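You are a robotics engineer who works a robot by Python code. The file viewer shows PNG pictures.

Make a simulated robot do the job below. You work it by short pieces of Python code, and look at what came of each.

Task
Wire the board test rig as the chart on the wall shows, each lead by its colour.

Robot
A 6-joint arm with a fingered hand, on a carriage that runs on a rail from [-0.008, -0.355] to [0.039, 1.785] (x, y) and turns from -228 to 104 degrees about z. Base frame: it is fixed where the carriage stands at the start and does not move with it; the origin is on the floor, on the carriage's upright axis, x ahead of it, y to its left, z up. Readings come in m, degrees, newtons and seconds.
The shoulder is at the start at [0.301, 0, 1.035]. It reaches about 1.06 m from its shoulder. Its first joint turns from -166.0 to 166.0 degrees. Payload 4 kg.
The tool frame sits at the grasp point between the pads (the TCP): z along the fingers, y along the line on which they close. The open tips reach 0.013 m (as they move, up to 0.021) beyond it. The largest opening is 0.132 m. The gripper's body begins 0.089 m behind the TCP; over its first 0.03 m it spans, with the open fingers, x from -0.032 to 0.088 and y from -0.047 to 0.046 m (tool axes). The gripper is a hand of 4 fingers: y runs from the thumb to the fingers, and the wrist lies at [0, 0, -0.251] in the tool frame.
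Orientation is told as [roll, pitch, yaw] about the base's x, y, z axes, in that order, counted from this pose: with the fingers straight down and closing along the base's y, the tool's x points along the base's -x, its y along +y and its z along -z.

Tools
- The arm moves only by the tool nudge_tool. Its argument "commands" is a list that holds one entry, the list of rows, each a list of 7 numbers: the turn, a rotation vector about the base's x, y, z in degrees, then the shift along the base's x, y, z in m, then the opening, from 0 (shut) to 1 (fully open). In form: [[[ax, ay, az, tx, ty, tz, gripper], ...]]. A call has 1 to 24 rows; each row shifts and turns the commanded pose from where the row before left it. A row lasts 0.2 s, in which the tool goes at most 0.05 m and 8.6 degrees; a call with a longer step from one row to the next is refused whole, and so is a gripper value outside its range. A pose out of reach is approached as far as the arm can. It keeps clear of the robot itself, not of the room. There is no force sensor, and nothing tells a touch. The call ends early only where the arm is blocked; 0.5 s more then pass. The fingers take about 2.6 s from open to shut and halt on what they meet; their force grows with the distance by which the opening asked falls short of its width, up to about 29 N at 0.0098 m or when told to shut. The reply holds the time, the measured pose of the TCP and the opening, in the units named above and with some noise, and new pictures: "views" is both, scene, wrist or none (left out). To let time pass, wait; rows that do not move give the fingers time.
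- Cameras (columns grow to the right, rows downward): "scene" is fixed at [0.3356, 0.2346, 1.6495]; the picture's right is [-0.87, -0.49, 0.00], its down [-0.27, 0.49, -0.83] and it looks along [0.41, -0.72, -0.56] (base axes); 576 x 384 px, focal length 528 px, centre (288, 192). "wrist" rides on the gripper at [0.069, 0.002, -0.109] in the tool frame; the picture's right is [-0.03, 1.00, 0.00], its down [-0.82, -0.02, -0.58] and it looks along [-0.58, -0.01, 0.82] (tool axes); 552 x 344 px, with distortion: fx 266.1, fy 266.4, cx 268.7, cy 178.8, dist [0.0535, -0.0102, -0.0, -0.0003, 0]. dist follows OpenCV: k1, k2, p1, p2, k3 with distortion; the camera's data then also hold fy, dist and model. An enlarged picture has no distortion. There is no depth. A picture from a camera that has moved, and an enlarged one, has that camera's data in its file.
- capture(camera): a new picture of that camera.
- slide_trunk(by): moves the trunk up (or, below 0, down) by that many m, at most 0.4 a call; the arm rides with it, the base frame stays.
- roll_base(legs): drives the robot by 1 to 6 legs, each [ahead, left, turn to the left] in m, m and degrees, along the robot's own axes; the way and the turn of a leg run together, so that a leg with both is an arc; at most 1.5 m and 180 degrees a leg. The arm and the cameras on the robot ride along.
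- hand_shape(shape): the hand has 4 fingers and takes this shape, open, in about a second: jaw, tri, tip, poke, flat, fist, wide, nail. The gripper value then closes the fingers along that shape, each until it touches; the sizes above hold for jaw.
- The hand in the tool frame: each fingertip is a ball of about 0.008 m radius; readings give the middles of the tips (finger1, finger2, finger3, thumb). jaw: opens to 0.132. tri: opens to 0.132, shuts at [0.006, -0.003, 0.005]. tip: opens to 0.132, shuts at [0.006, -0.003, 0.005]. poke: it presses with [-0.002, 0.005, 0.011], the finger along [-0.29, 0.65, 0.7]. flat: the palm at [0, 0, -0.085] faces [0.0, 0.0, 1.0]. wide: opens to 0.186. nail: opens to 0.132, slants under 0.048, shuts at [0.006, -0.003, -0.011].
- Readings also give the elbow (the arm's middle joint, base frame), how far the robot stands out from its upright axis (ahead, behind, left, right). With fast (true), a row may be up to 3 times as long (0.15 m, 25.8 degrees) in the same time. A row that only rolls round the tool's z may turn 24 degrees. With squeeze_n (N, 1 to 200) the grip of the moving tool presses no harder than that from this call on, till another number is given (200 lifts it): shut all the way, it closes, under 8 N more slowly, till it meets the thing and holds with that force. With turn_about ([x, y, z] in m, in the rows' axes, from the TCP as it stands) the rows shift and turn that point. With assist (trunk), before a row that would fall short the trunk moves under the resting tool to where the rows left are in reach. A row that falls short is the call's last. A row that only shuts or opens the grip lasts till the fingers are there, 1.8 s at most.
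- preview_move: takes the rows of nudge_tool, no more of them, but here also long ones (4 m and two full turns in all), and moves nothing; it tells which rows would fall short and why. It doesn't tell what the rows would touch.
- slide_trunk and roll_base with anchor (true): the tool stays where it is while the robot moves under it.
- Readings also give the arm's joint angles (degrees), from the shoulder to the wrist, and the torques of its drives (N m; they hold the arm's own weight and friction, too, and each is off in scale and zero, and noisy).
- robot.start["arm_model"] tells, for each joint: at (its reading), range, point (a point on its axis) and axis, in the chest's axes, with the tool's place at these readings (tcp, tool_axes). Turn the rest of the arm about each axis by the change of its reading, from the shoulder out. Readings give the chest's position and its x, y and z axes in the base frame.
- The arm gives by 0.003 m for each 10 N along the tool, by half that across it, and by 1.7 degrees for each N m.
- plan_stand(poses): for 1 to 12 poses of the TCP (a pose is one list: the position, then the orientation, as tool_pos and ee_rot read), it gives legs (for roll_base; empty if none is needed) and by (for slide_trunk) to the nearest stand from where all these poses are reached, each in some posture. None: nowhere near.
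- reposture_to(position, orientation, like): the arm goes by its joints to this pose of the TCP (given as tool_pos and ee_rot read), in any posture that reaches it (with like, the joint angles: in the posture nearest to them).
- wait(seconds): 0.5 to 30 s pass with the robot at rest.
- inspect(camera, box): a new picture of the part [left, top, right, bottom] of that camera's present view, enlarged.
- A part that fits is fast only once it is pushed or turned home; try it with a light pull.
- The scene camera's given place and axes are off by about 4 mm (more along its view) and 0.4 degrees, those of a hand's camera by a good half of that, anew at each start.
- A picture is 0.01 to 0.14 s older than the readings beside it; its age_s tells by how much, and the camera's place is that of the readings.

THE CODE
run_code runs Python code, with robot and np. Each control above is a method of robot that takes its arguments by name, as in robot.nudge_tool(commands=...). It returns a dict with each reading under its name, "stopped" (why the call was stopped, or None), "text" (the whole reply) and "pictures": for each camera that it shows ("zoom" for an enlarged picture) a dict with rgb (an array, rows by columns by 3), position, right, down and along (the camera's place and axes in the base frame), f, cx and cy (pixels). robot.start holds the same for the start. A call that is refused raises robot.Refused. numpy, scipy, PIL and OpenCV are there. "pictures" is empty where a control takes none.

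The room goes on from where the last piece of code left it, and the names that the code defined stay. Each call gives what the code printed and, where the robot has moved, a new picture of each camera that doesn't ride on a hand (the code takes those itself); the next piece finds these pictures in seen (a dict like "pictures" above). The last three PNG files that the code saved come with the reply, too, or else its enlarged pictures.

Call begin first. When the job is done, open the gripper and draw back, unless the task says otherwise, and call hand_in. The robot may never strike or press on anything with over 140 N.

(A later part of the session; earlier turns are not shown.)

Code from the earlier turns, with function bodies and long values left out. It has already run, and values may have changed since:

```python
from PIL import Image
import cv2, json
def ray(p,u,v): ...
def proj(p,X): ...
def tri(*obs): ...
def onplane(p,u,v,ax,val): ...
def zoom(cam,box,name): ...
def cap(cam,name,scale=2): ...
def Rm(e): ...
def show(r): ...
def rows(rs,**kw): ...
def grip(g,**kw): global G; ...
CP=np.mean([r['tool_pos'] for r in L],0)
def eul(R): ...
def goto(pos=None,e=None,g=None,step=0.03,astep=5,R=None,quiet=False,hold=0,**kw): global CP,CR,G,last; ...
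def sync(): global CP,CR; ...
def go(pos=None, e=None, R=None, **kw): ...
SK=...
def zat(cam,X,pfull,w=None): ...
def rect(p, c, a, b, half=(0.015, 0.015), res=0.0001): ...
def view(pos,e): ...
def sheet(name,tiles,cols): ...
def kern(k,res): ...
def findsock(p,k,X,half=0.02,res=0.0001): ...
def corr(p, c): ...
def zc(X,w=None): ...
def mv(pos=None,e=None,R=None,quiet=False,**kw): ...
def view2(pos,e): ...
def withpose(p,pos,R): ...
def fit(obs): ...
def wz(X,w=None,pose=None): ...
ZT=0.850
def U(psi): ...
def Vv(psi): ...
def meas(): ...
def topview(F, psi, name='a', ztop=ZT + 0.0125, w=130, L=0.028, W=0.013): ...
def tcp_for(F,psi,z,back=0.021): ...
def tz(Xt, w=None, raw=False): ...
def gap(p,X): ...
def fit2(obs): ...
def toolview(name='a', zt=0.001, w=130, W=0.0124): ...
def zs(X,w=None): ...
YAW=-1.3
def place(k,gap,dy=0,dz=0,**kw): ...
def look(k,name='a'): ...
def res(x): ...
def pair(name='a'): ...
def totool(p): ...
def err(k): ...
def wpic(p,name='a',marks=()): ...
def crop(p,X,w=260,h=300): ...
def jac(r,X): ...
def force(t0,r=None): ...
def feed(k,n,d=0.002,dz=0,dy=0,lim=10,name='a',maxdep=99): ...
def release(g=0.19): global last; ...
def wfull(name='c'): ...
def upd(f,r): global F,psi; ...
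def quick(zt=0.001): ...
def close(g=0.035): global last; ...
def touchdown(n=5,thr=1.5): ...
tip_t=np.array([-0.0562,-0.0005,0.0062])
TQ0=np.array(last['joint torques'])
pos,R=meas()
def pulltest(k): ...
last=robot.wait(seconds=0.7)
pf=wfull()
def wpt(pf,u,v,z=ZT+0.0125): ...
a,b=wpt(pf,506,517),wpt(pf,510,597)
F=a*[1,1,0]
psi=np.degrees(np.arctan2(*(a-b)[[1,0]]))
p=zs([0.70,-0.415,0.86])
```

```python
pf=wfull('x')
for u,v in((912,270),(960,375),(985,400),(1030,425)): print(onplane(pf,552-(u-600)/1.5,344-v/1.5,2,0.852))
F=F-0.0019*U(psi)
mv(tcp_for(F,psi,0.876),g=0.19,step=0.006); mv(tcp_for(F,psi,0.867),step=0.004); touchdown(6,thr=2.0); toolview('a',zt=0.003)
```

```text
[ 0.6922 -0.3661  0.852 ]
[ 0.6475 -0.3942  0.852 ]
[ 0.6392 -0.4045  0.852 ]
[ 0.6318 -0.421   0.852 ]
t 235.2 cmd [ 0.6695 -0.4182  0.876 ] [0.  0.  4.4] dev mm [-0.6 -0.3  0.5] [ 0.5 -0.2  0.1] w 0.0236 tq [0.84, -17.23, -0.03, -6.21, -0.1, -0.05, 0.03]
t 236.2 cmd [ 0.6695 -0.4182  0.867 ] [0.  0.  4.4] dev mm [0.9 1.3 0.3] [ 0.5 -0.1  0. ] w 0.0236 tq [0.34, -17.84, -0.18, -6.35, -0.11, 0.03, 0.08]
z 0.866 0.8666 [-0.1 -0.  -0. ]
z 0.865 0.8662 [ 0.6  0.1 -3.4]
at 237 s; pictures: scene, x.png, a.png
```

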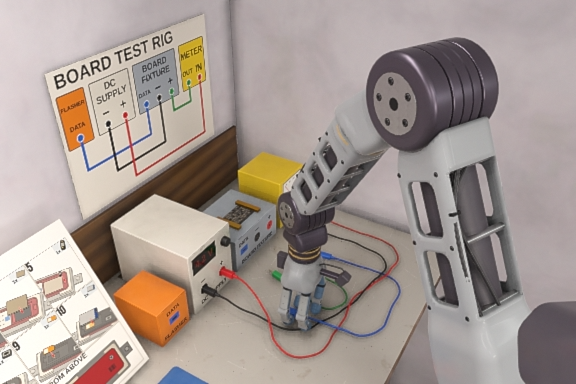

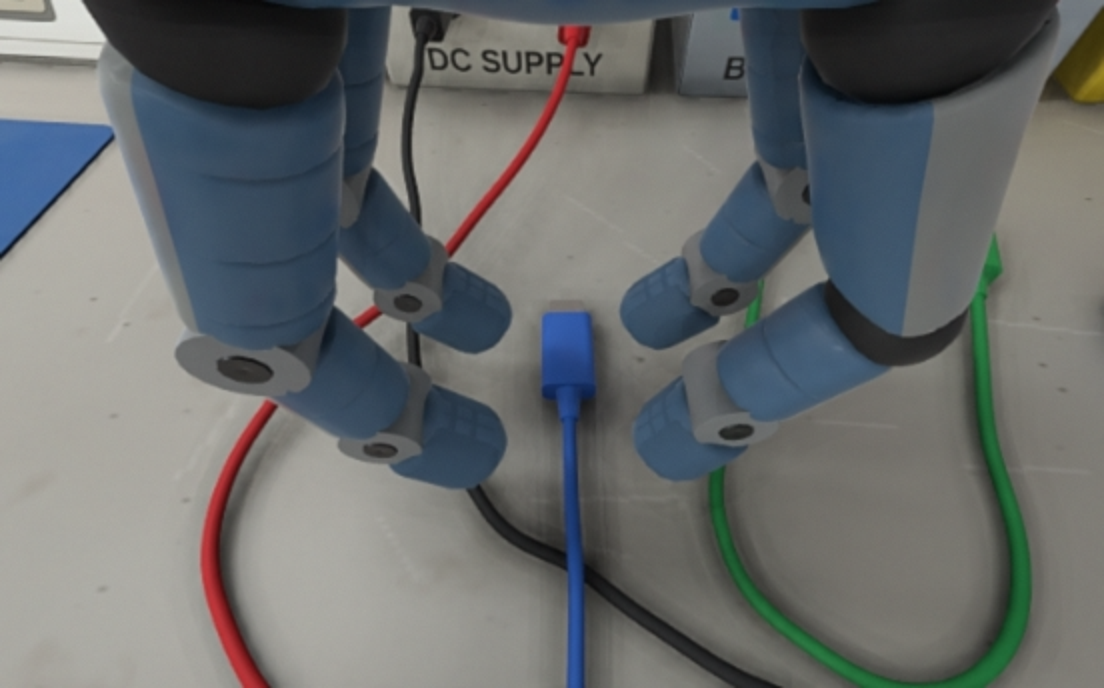

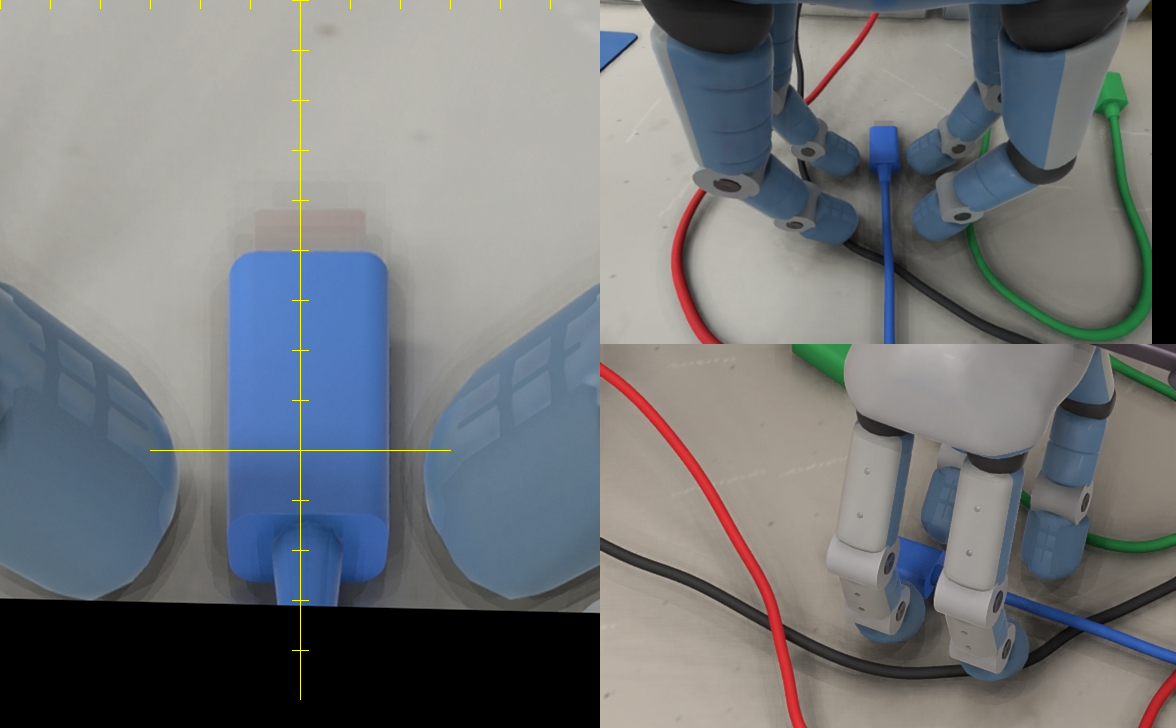

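```python
mv(CP+[0,0,0.006]); mv(CP+0.013*U(psi)-0.0008*Vv(psi),step=0.005); mv([CP[0],CP[1],0.8650],step=0.003); mv(CP-0.020*U(psi),step=0.003); mv(CP+0.0065*U(psi),step=0.003)
mv(CP+[0,0,0.001]); mv(CP+[0,0,-0.001]); touchdown(4,thr=2.0); toolview('a',zt=0.003)
```

```text
t 237.7 cmd [ 0.6695 -0.4182  0.871 ] [0.  0.  4.4] dev mm [-0.1  2.   1.7] [ 0.5 -0.2  0. ] w 0.0239 tq [0.84, -16.9, 0.01, -6.63, -0.09, 0.14, 0.0]
t 238.7 cmd [ 0.6825 -0.418   0.871 ] [0.  0.  4.4] dev mm [-0.7  0.   1. ] [ 0.5 -0.1  0.1] w 0.0239 tq [-0.19, -17.4, -0.07, -7.22, 0.04, 0.2, 0.1]
t 239.6 cmd [ 0.6825 -0.418   0.865 ] [0.  0.  4.4] dev mm [0.3 1.  0.5] [ 0.5 -0.1  0. ] w 0.0239 tq [0.18, -17.51, -0.03, -6.76, -0.18, 0.02, 0.09]
t 241.3 cmd [ 0.6625 -0.4195  0.865 ] [0.  0.  4.4] dev mm [1.1 1.8 0. ] [ 0.5 -0.2  0. ] w 0.0239 tq [0.9, -17.15, -0.07, -5.76, -0.11, 0.27, 0.03]
t 242.4 cmd [ 0.669 -0.419  0.865] [0.  0.  4.4] dev mm [2.5 1.7 1.3] [ 0.5 -0.1  0. ] w 0.0239 tq [0.22, -17.05, -0.01, -6.49, -0.11, 0.15, 0.08]
t 243.0 cmd [ 0.669 -0.419  0.866] [0.  0.  4.4] dev mm [0.8 1.6 1.8] [ 0.5 -0.2  0.1] w 0.0239 tq [0.32, -17.11, -0.01, -6.45, -0.01, 0.03, 0.04]
t 243.4 cmd [ 0.669 -0.419  0.865] [0.  0.  4.4] dev mm [1.5 0.3 1.8] [ 0.5 -0.2  0.1] w 0.0239 tq [0.75, -17.5, 0.04, -6.36, -0.03, -0.04, 0.06]
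z 0.864 0.8652 [-0.2  0.4  0.3]
z 0.863 0.8649 [-0.5  0.4 -0.4]
z 0.862 0.8648 [-0.4  0.7 -2.5]
at 245 s; pictures: scene, a.png
```

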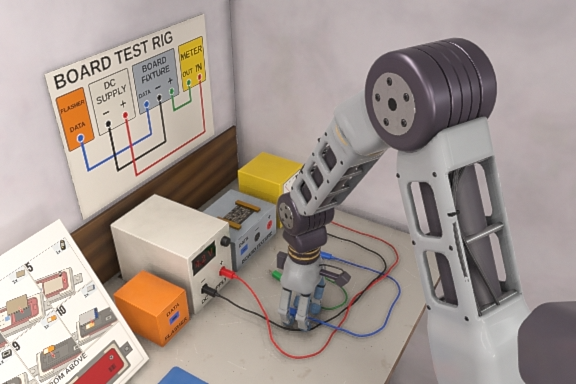

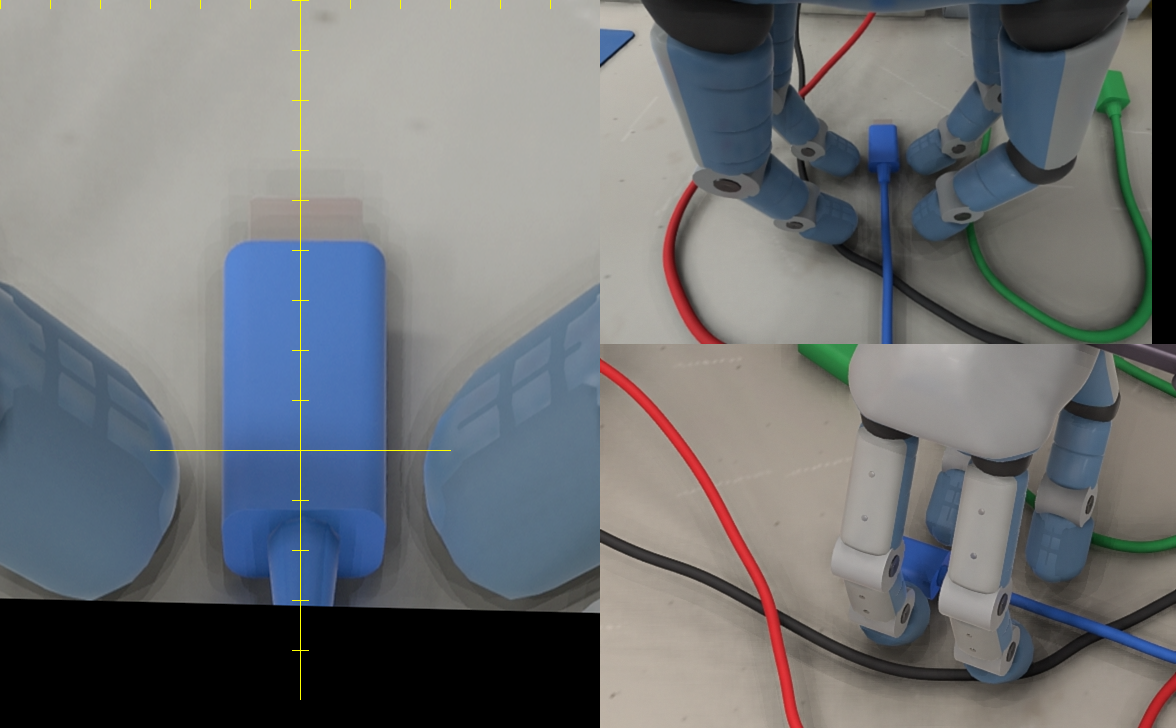

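```python
close(0.05); toolview('b',zt=0.003)
```

```text
0.0083 [[0.0188, 0.0068, 0.0031], [-0.0182, 0.0131, 0.0055], [-0.0182, -0.0136, 0.0052], [0.018, -0.0092, 0.0035]]
t 248.3 cmd [ 0.669 -0.419  0.892] [0.  0.  4.4] dev mm [1.5 1.  1.8] [ 0.4 -0.2  0. ] w 0.0063 tq [0.59, -16.22, 0.01, -7.15, 0.01, 0.02, 0.01]
[[0.0174, 0.0114, 0.0049], [-0.0184, 0.0146, 0.0055], [-0.0177, -0.0156, 0.0061], [0.0183, -0.0114, 0.005]]
at 248 s; pictures: scene, a.png, b.png
```

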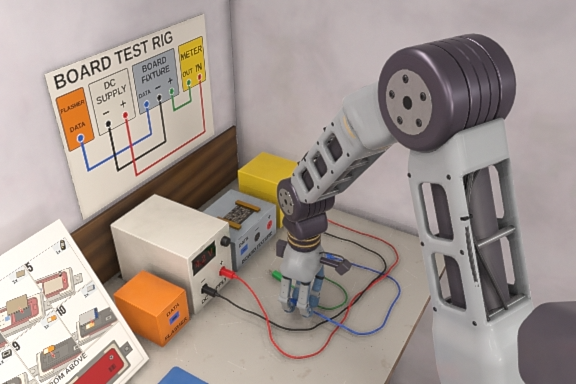

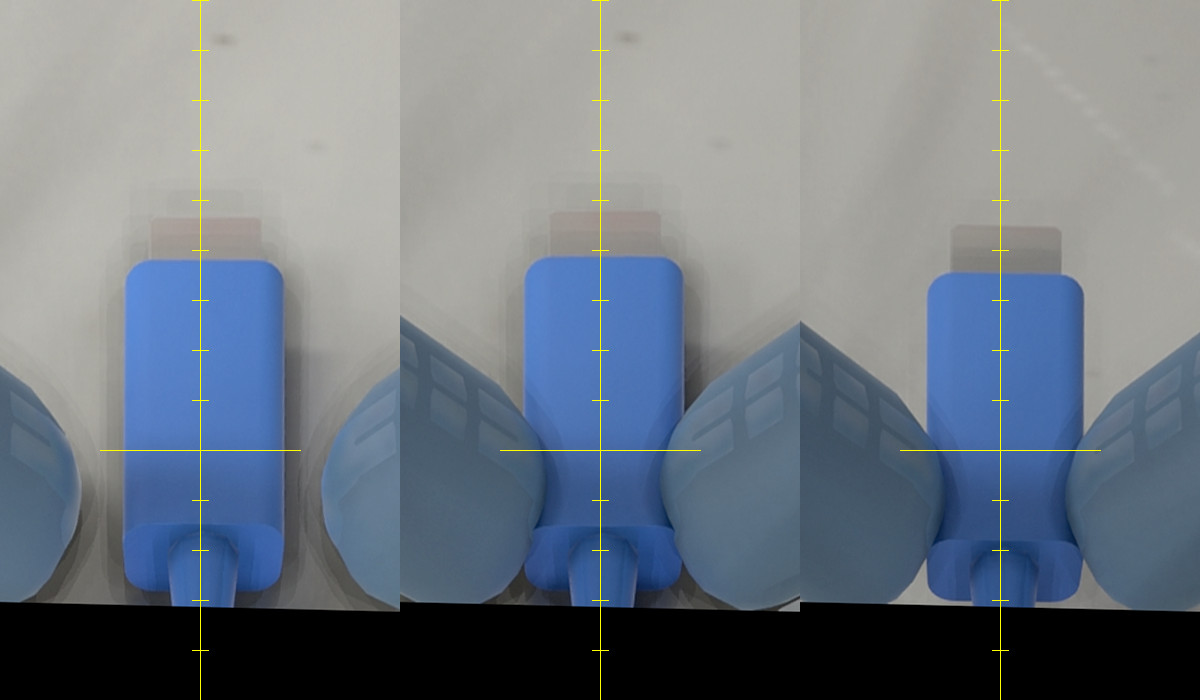

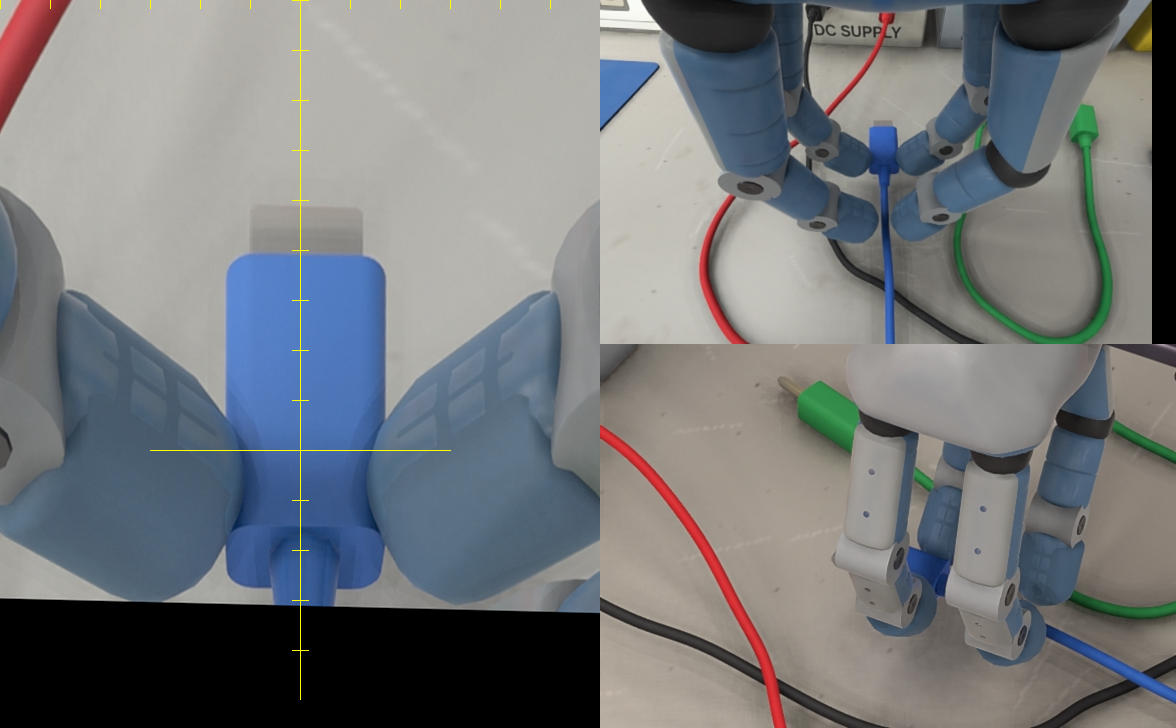

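```python
mv([0.68,-0.41,0.94],[0,0,0],step=0.012); mv([0.75,-0.285,0.94],[0,0,15],step=0.012); mv([0.775,-0.275,0.905],[0,0,35],step=0.008,astep=4)
pw,ps=pair(); tw,ts=totool(pw),totool(ps)
```

```text
t 250.0 cmd [ 0.68 -0.41  0.94] [0. 0. 0.] dev mm [-0.9  1.1  1.4] [ 0.2 -0.2  0. ] w 0.0063 tq [0.18, -15.15, 0.09, -7.95, -0.03, -0.01, 0.08]
t 253.2 cmd [ 0.75  -0.285  0.94 ] [ 0.  0. 15.] dev mm [0.9 0.8 1.7] [ 0.3 -0.   0.1] w 0.006 tq [0.91, -17.6, -0.23, -7.87, -0.1, 0.0, 0.04]
t 255.1 cmd [ 0.775 -0.275  0.905] [ 0.  0. 35.] dev mm [-0.4  1.4  0.5] [0.3 0.3 0.1] w 0.006 tq [0.64, -19.61, 0.11, -7.46, 0.0, -0.01, 0.1]
at 255 s; pictures: scene, aw.png, as.png
```

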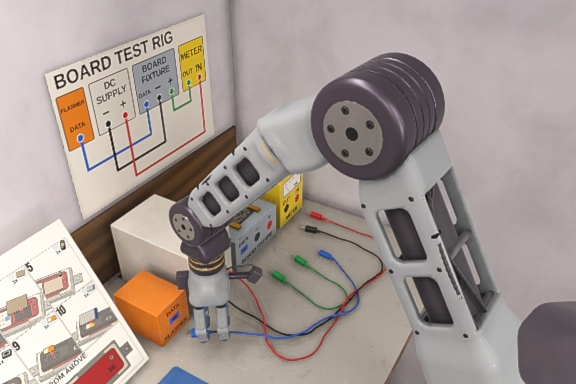

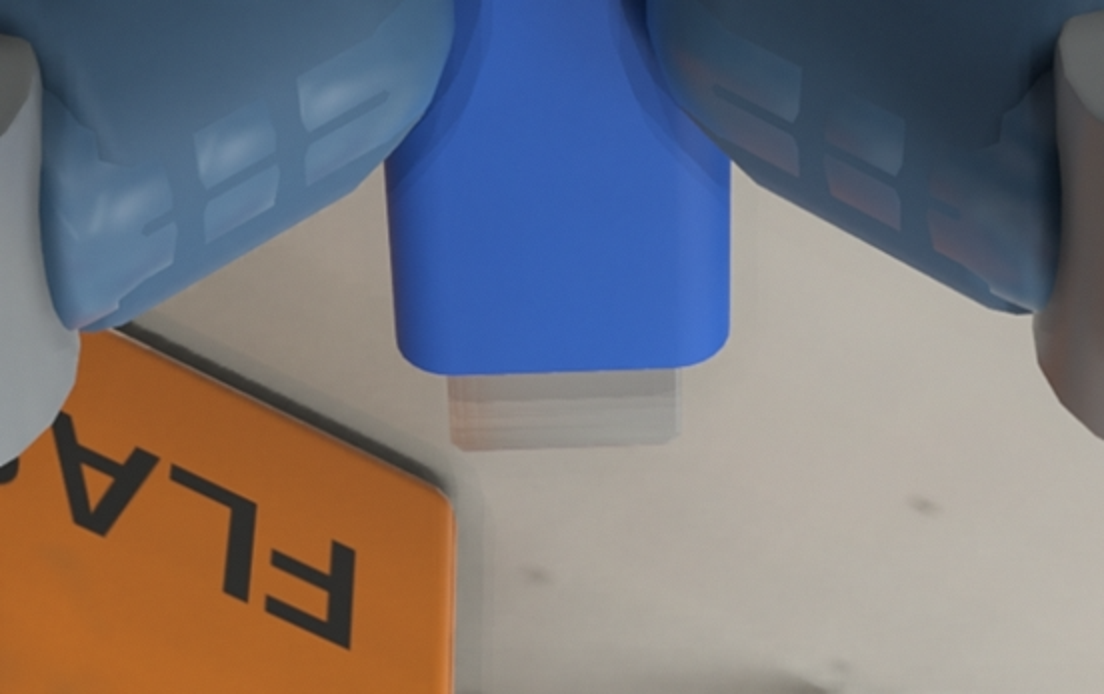

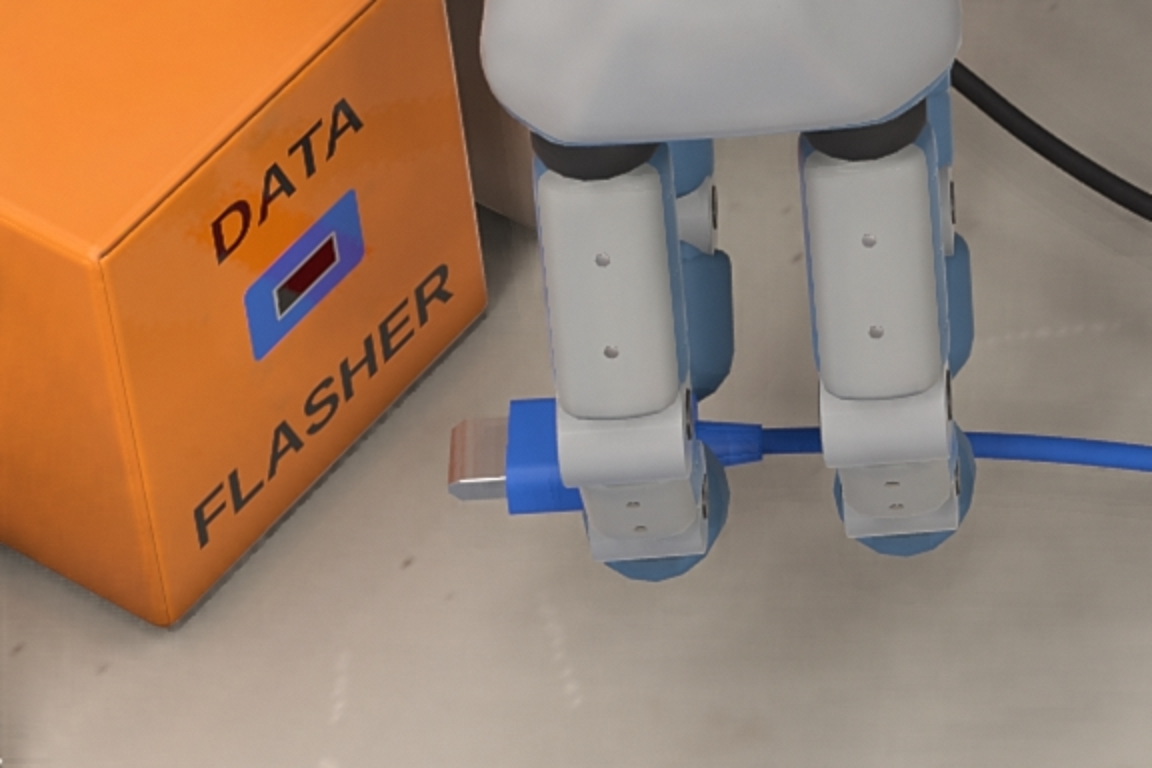

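```python
for n,uv in dict(tip=(450,460),base=(507,458),relief=(762,442),cable=(820,440),cable2=(968,445)).items(): print(n,onplane(ts,uv[0]/2,uv[1]/2,1,-0.0004))
print('balls',onplane(ts,655/2,515/2,1,0.016),onplane(ts,905/2,490/2,1,0.0115))
for z in(0.004,0.005,0.006,0.007): print('nose edge',onplane(tw,460/2,450/2,2,z),onplane(tw,672/2,444/2,2,z),' body',onplane(tw,440/2,375/2,2,z-0.003),onplane(tw,685/2,368/2,2,z-0.003))
toolview('a',zt=0.003)
```

```text
tip [-0.0511 -0.0004  0.0124]
base [-0.0425 -0.0004  0.0129]
relief [-0.004  -0.0004  0.0137]
cable [ 0.0048 -0.0004  0.0142]
cable2 [ 0.0272 -0.0004  0.0178]
balls [-0.0193  0.016   0.0095] [0.0179 0.0115 0.0134]
nose edge [-0.0437 -0.0053  0.004 ] [-0.0435  0.0053  0.004 ]  body [-0.0357 -0.0058  0.001 ] [-0.0355  0.0058  0.001 ]
nose edge [-0.0447 -0.0053  0.005 ] [-0.0445  0.0053  0.005 ]  body [-0.0367 -0.0059  0.002 ] [-0.0365  0.0059  0.002 ]
nose edge [-0.0457 -0.0054  0.006 ] [-0.0455  0.0054  0.006 ]  body [-0.0376 -0.006   0.003 ] [-0.0374  0.0059  0.003 ]
nose edge [-0.0467 -0.0054  0.007 ] [-0.0465  0.0054  0.007 ]  body [-0.0386 -0.006   0.004 ] [-0.0384  0.0059  0.004 ]
at 255 s; pictures: a.png
```

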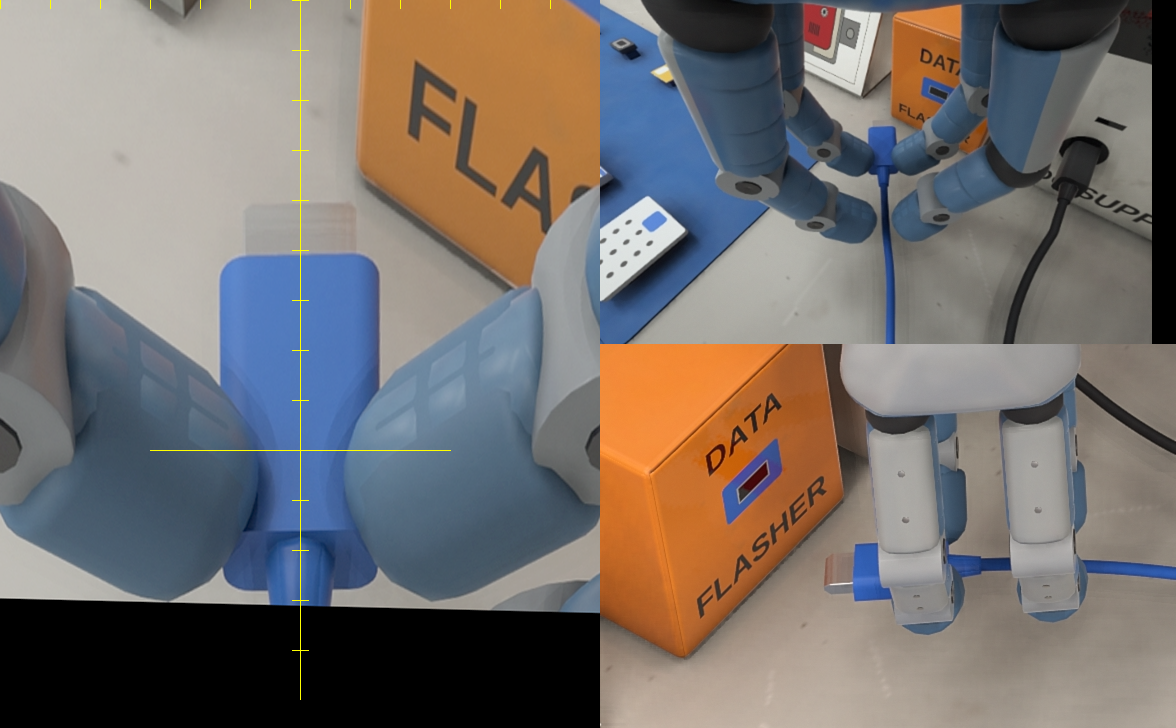

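```python
print(last['fingertips'],last['grip_width']); T=[quick(0.003)]
last=robot.wait(seconds=1.0); print(last['fingertips'],last['grip_width']); T.append(quick(0.003)); sheet('a',T,2)
```

```text
[[0.0181, 0.0118, 0.0049], [-0.0178, 0.0121, 0.0054], [-0.0189, -0.0113, 0.0063], [0.0183, -0.0114, 0.005]] 0.006
[[0.0181, 0.0118, 0.0049], [-0.0183, 0.0114, 0.0051], [-0.0188, -0.0099, 0.0049], [0.0183, -0.0114, 0.005]] 0.0059
at 256 s; pictures: scene, a.png
```

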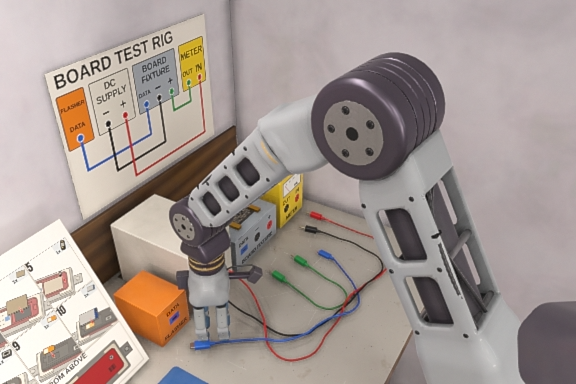

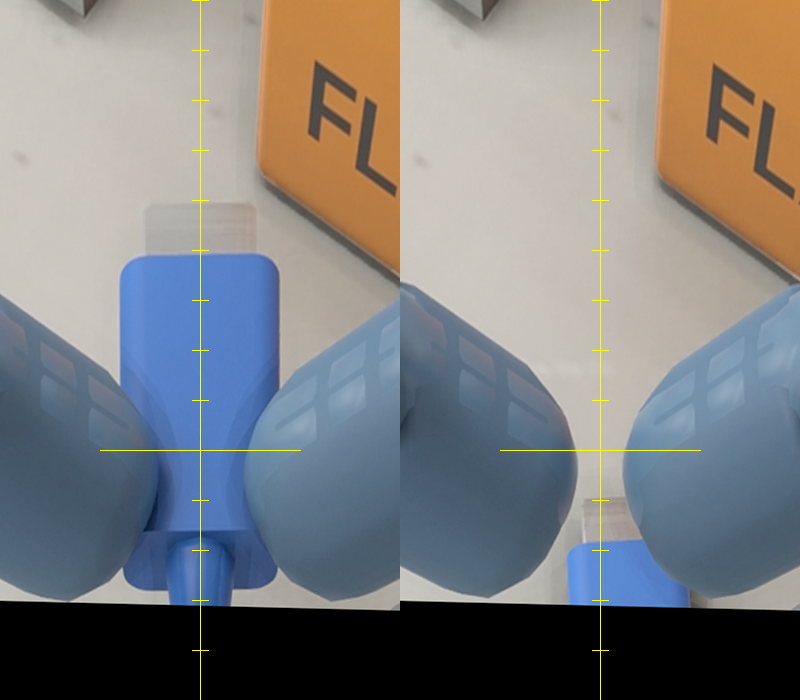

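```python
mv([0.76,-0.28,0.93],[0,0,30],step=0.012)
r=robot.hand_shape(shape='nail'); G=1.0; print(r['tool_pos'])
grip(0.21); last=robot.wait(seconds=1.0); print(last['grip_width'],last['fingertips'],last['tool_pos'])
pf=wfull('a'); p=zs([0.79,-0.265,0.885],110); Image.fromarray(p['rgb']).resize((1152,768),Image.BICUBIC).save('b.png')
```

```text
t 257.2 cmd [ 0.76 -0.28  0.93] [ 0.  0. 30.] dev mm [1.2 0.4 1.1] [ 0.4 -0.   0.1] w 0.006 tq [0.24, -17.48, 0.23, -8.13, -0.1, 0.12, 0.04]
[0.7613, -0.2796, 0.931]
0.0288 [[0.0181, 0.0221, -0.0104], [-0.018, 0.0232, -0.011], [-0.018, -0.0225, -0.0113], [0.0176, -0.0217, -0.0106]] [0.7613, -0.2796, 0.931]
at 262 s; pictures: scene, a.png, b.png
```

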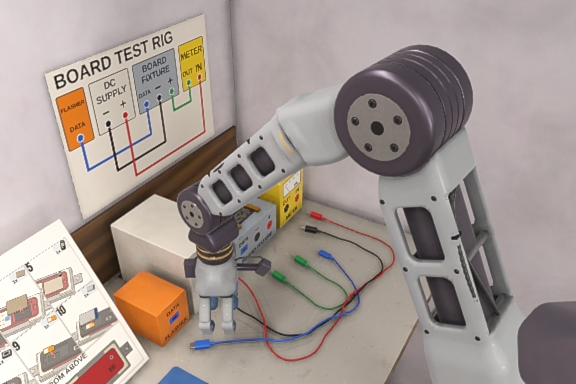

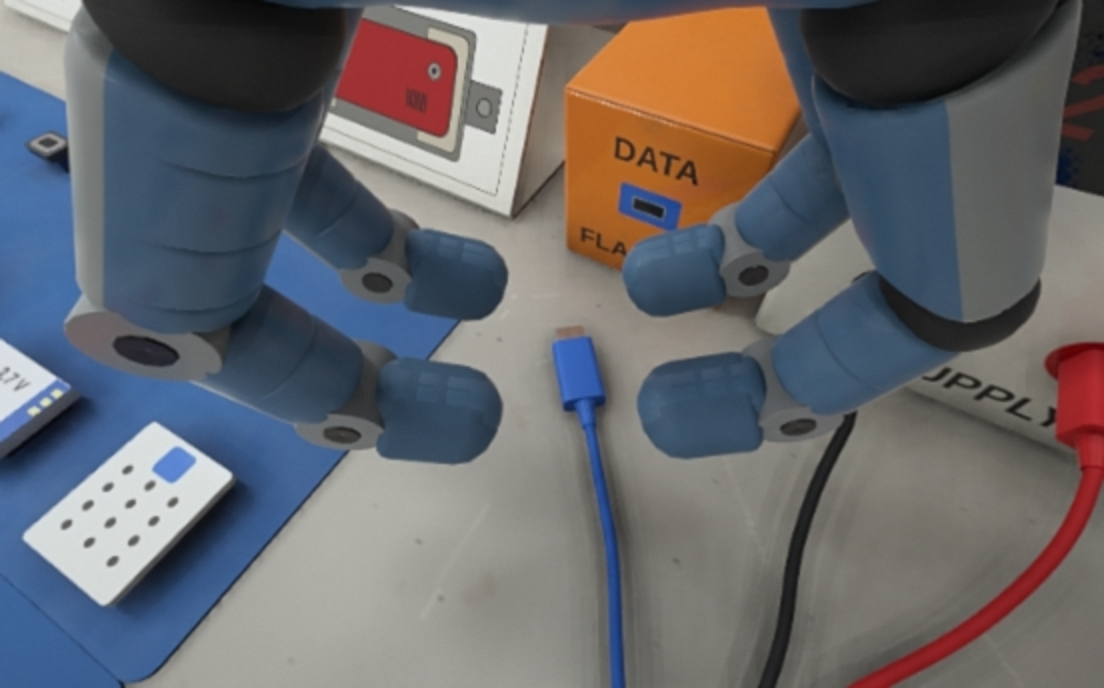

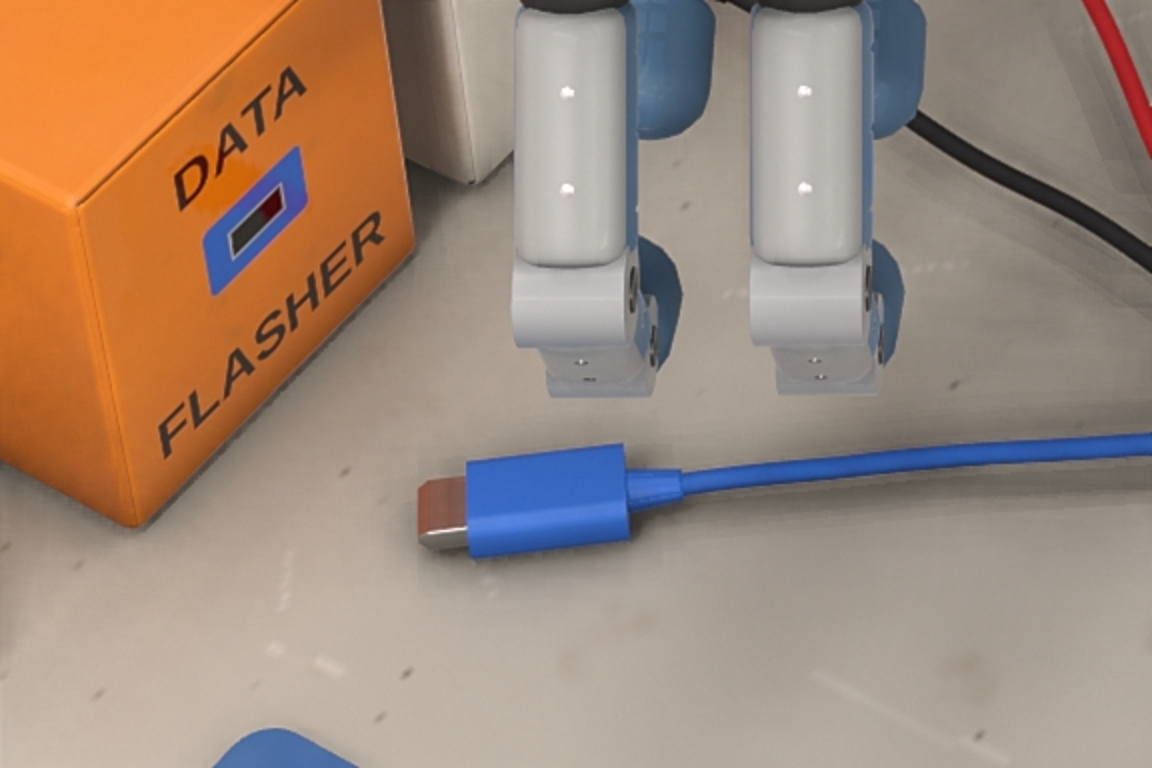

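```python
a,b=wpt(pf,572,338,0.861),wpt(pf,585,398,0.861); print(a,b); F=a*[1,1,0]; psi=np.degrees(np.arctan2(*(a-b)[[1,0]])); print(psi)
mv(tcp_for(F,psi,0.90,back=0.019),[0,0,psi],step=0.015); mv(tcp_for(F,psi,0.872,back=0.019),step=0.01); topview(F,psi,W=0.0162,ztop=0.861,L=0.027)
```

```text
[ 0.8092 -0.2552  0.861 ] [ 0.7872 -0.2727  0.861 ]
38.52857984814078
t 262.6 cmd [ 0.7802 -0.2782  0.9   ] [ 0.   0.  38.5] dev mm [1.2 0.9 1.2] [ 0.3  0.4 -0.2] w 0.0288 tq [-0.07, -19.35, -0.1, -7.8, -0.12, 0.02, 0.04]
t 263.6 cmd [ 0.7802 -0.2782  0.872 ] [ 0.   0.  38.5] dev mm [0.4 1.9 2.2] [ 0.3  0.4 -0.2] w 0.0288 tq [0.32, -20.59, 0.01, -6.75, -0.09, -0.02, 0.08]
at 264 s; pictures: scene, a.png
```

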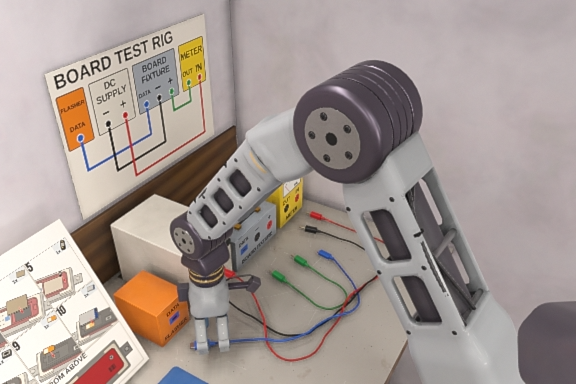

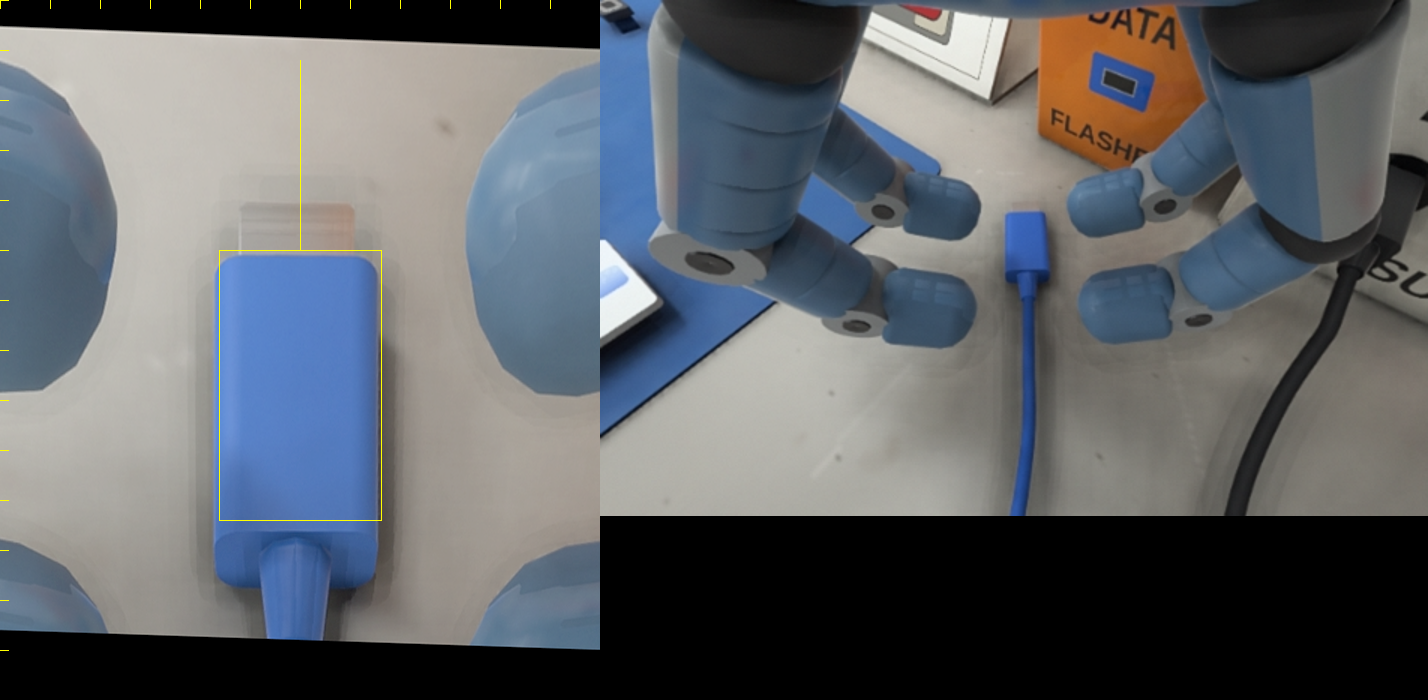

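```python
mv(CP-0.001*U(psi)+[0,0,-0.016],step=0.005); touchdown(12,thr=2.0); print(last['fingertips'])
T=[quick(-0.013)]
r=grip(0.05,squeeze_n=6); last=robot.wait(seconds=1.5); print(last['grip_width'],last['fingertips'],last['tool_pos']); T.append(quick(-0.013)); sheet('a',T,2); toolview('b',zt=-0.013)
```

```text
t 264.8 cmd [ 0.7794 -0.2789  0.856 ] [ 0.   0.  38.5] dev mm [0.2 0.6 0.5] [ 0.3  0.4 -0.2] w 0.0288 tq [0.31, -20.84, 0.07, -7.01, -0.03, 0.07, 0.04]
z 0.855 0.8547 [-0.1 -0.4 -0.6]
z 0.854 0.8552 [ 0.1 -0.3 -0.7]
z 0.853 0.8547 [ 0.2 -0.2 -1.2]
z 0.852 0.8535 [-0.1 -0.5  0.1]
z 0.851 0.8536 [-0.  -0.1 -0.1]
z 0.85 0.8522 [ 0.3 -0.2 -1.9]
z 0.849 0.8502 [ 0.1 -0.3 -0.4]
z 0.848 0.8492 [ 0.2 -0.2 -1.1]
z 0.847 0.8491 [ 0.1 -0.5 -0.3]
z 0.846 0.8474 [-0.2 -0.2 -0.1]
z 0.845 0.8472 [ 0.2  0.  -2.6]
[[0.0181, 0.0221, -0.0104], [-0.018, 0.0232, -0.011], [-0.018, -0.0225, -0.0113], [0.0176, -0.0217, -0.0106]]
0.008 [[0.0184, 0.0068, -0.0124], [-0.0187, 0.0142, -0.0101], [-0.0176, -0.0138, -0.0108], [0.0185, -0.0095, -0.012]] [0.7814, -0.2759, 0.8472]
at 273 s; pictures: scene, a.png, b.png
```

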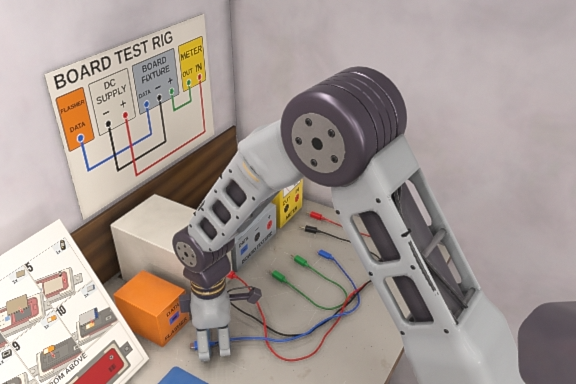

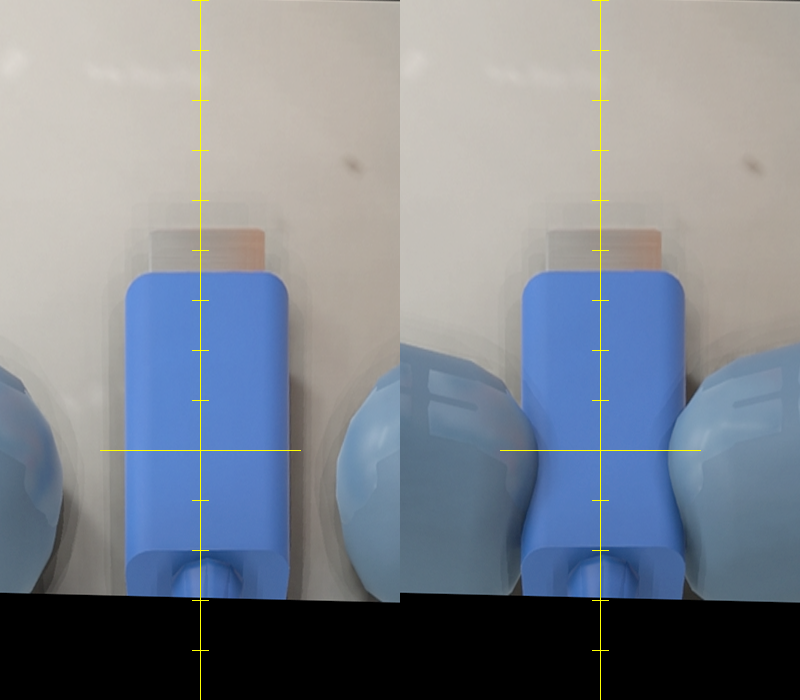

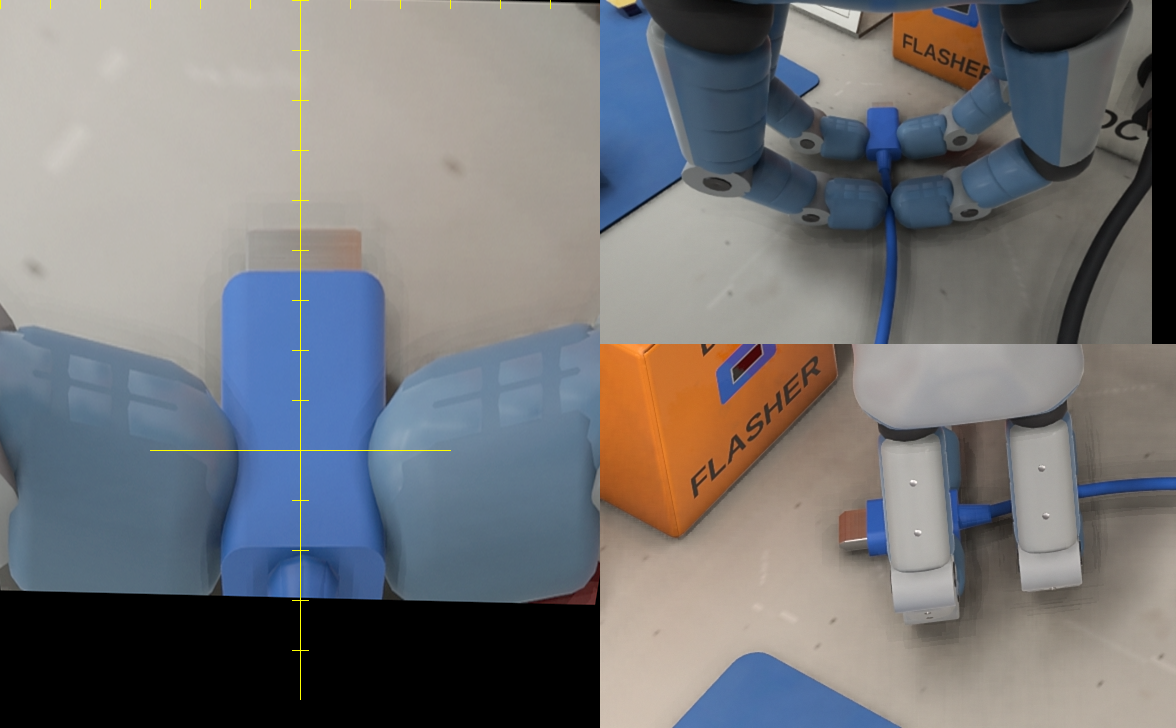

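```python
r=mv(CP+[0,0,0.008],step=0.004); print(r['fingertips']); T=[quick(-0.013)]
for i in range(2):
    last=robot.wait(seconds=4); print(last['fingertips']); T.append(quick(-0.013))
sheet('a',T,3)
```

```text
t 274.1 cmd [ 0.7794 -0.2789  0.853 ] [ 0.   0.  38.5] dev mm [-0.6  2.   1.6] [ 0.3  0.3 -0.2] w 0.0073 tq [0.55, -20.57, 0.1, -7.17, -0.05, 0.08, 0.04]
[[0.018, 0.0072, -0.0119], [-0.0187, 0.0142, -0.0101], [-0.018, -0.0151, -0.01], [0.0185, -0.0095, -0.012]]
[[0.0184, 0.0107, -0.0111], [-0.0177, 0.0128, -0.01], [-0.0173, -0.0129, -0.0103], [0.018, -0.0112, -0.0119]]
[[0.0184, 0.0107, -0.0111], [-0.0181, 0.0136, -0.011], [-0.0173, -0.0129, -0.0103], [0.018, -0.0112, -0.0119]]
at 283 s; pictures: scene, a.png
```

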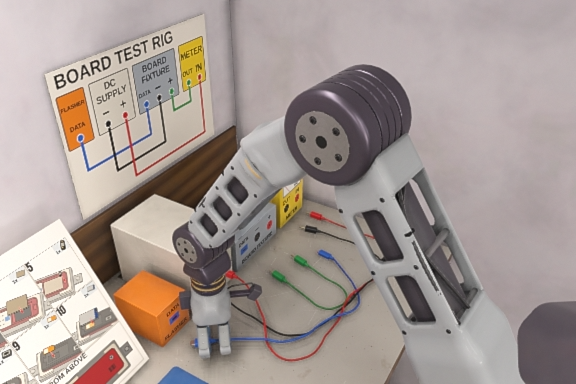

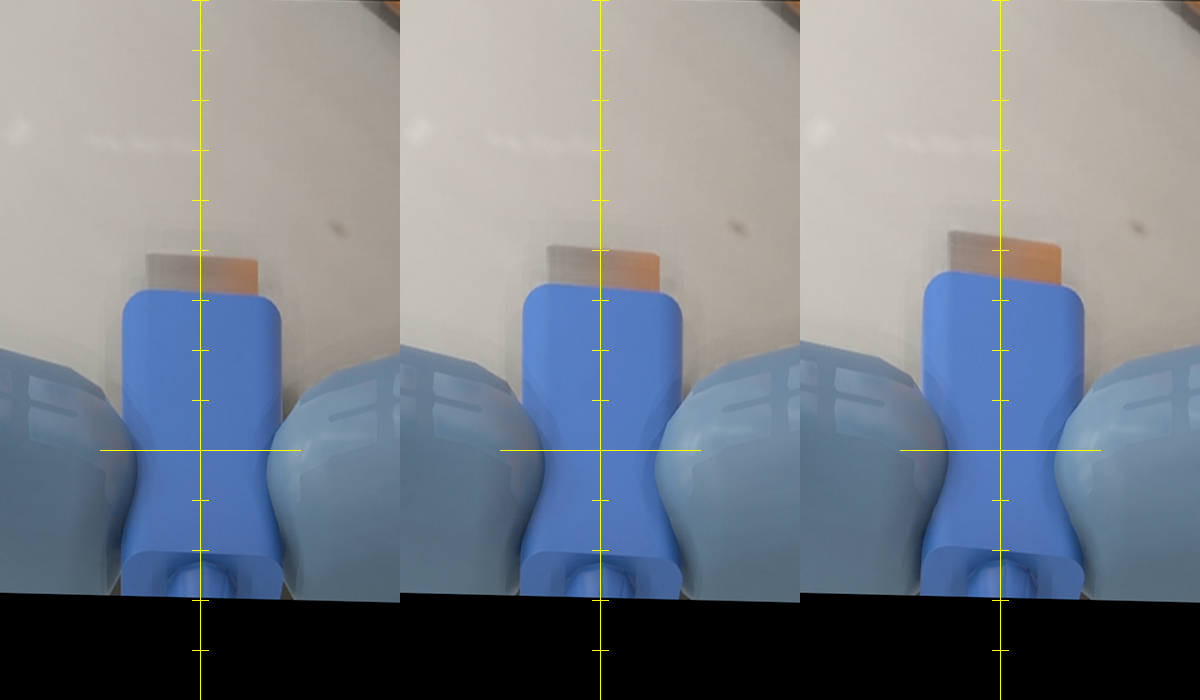

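```python
def wide(zt=-0.013,half=0.025):
    p=tz([-0.018,0,zt],170); t=rect(p,[-0.018,0,zt],[0,-1,0],[1,0,0],half=(half,0.035)).copy()
    t=np.clip(255*(t/255.)**0.7,0,255).astype('u1'); c=int(half*1e4)
    cv2.line(t,(c,0),(c,700),(255,255,0),1); cv2.line(t,(c-100,350),(c+100,350),(255,255,0),1)
    return t
T=[wide()]
for i in range(2):
    last=robot.wait(seconds=4); print(last['fingertips'],last['tool_pos']); T.append(wide())
sheet('a',T,3); pos,R=meas(); p=zs(pos+R@[-0.018,0,-0.01]); Image.fromarray(p['rgb']).resize((1152,768),Image.BICUBIC).save('b.png')
```

```text
[[0.0184, 0.0107, -0.0111], [-0.0181, 0.0136, -0.011], [-0.0177, -0.0128, -0.0108], [0.018, -0.0112, -0.0119]] [0.7789, -0.2769, 0.8545]
[[0.0184, 0.0107, -0.0111], [-0.0181, 0.0136, -0.011], [-0.0177, -0.0128, -0.0108], [0.018, -0.0112, -0.0119]] [0.7789, -0.2769, 0.8545]
at 291 s; pictures: scene, a.png, b.png
```

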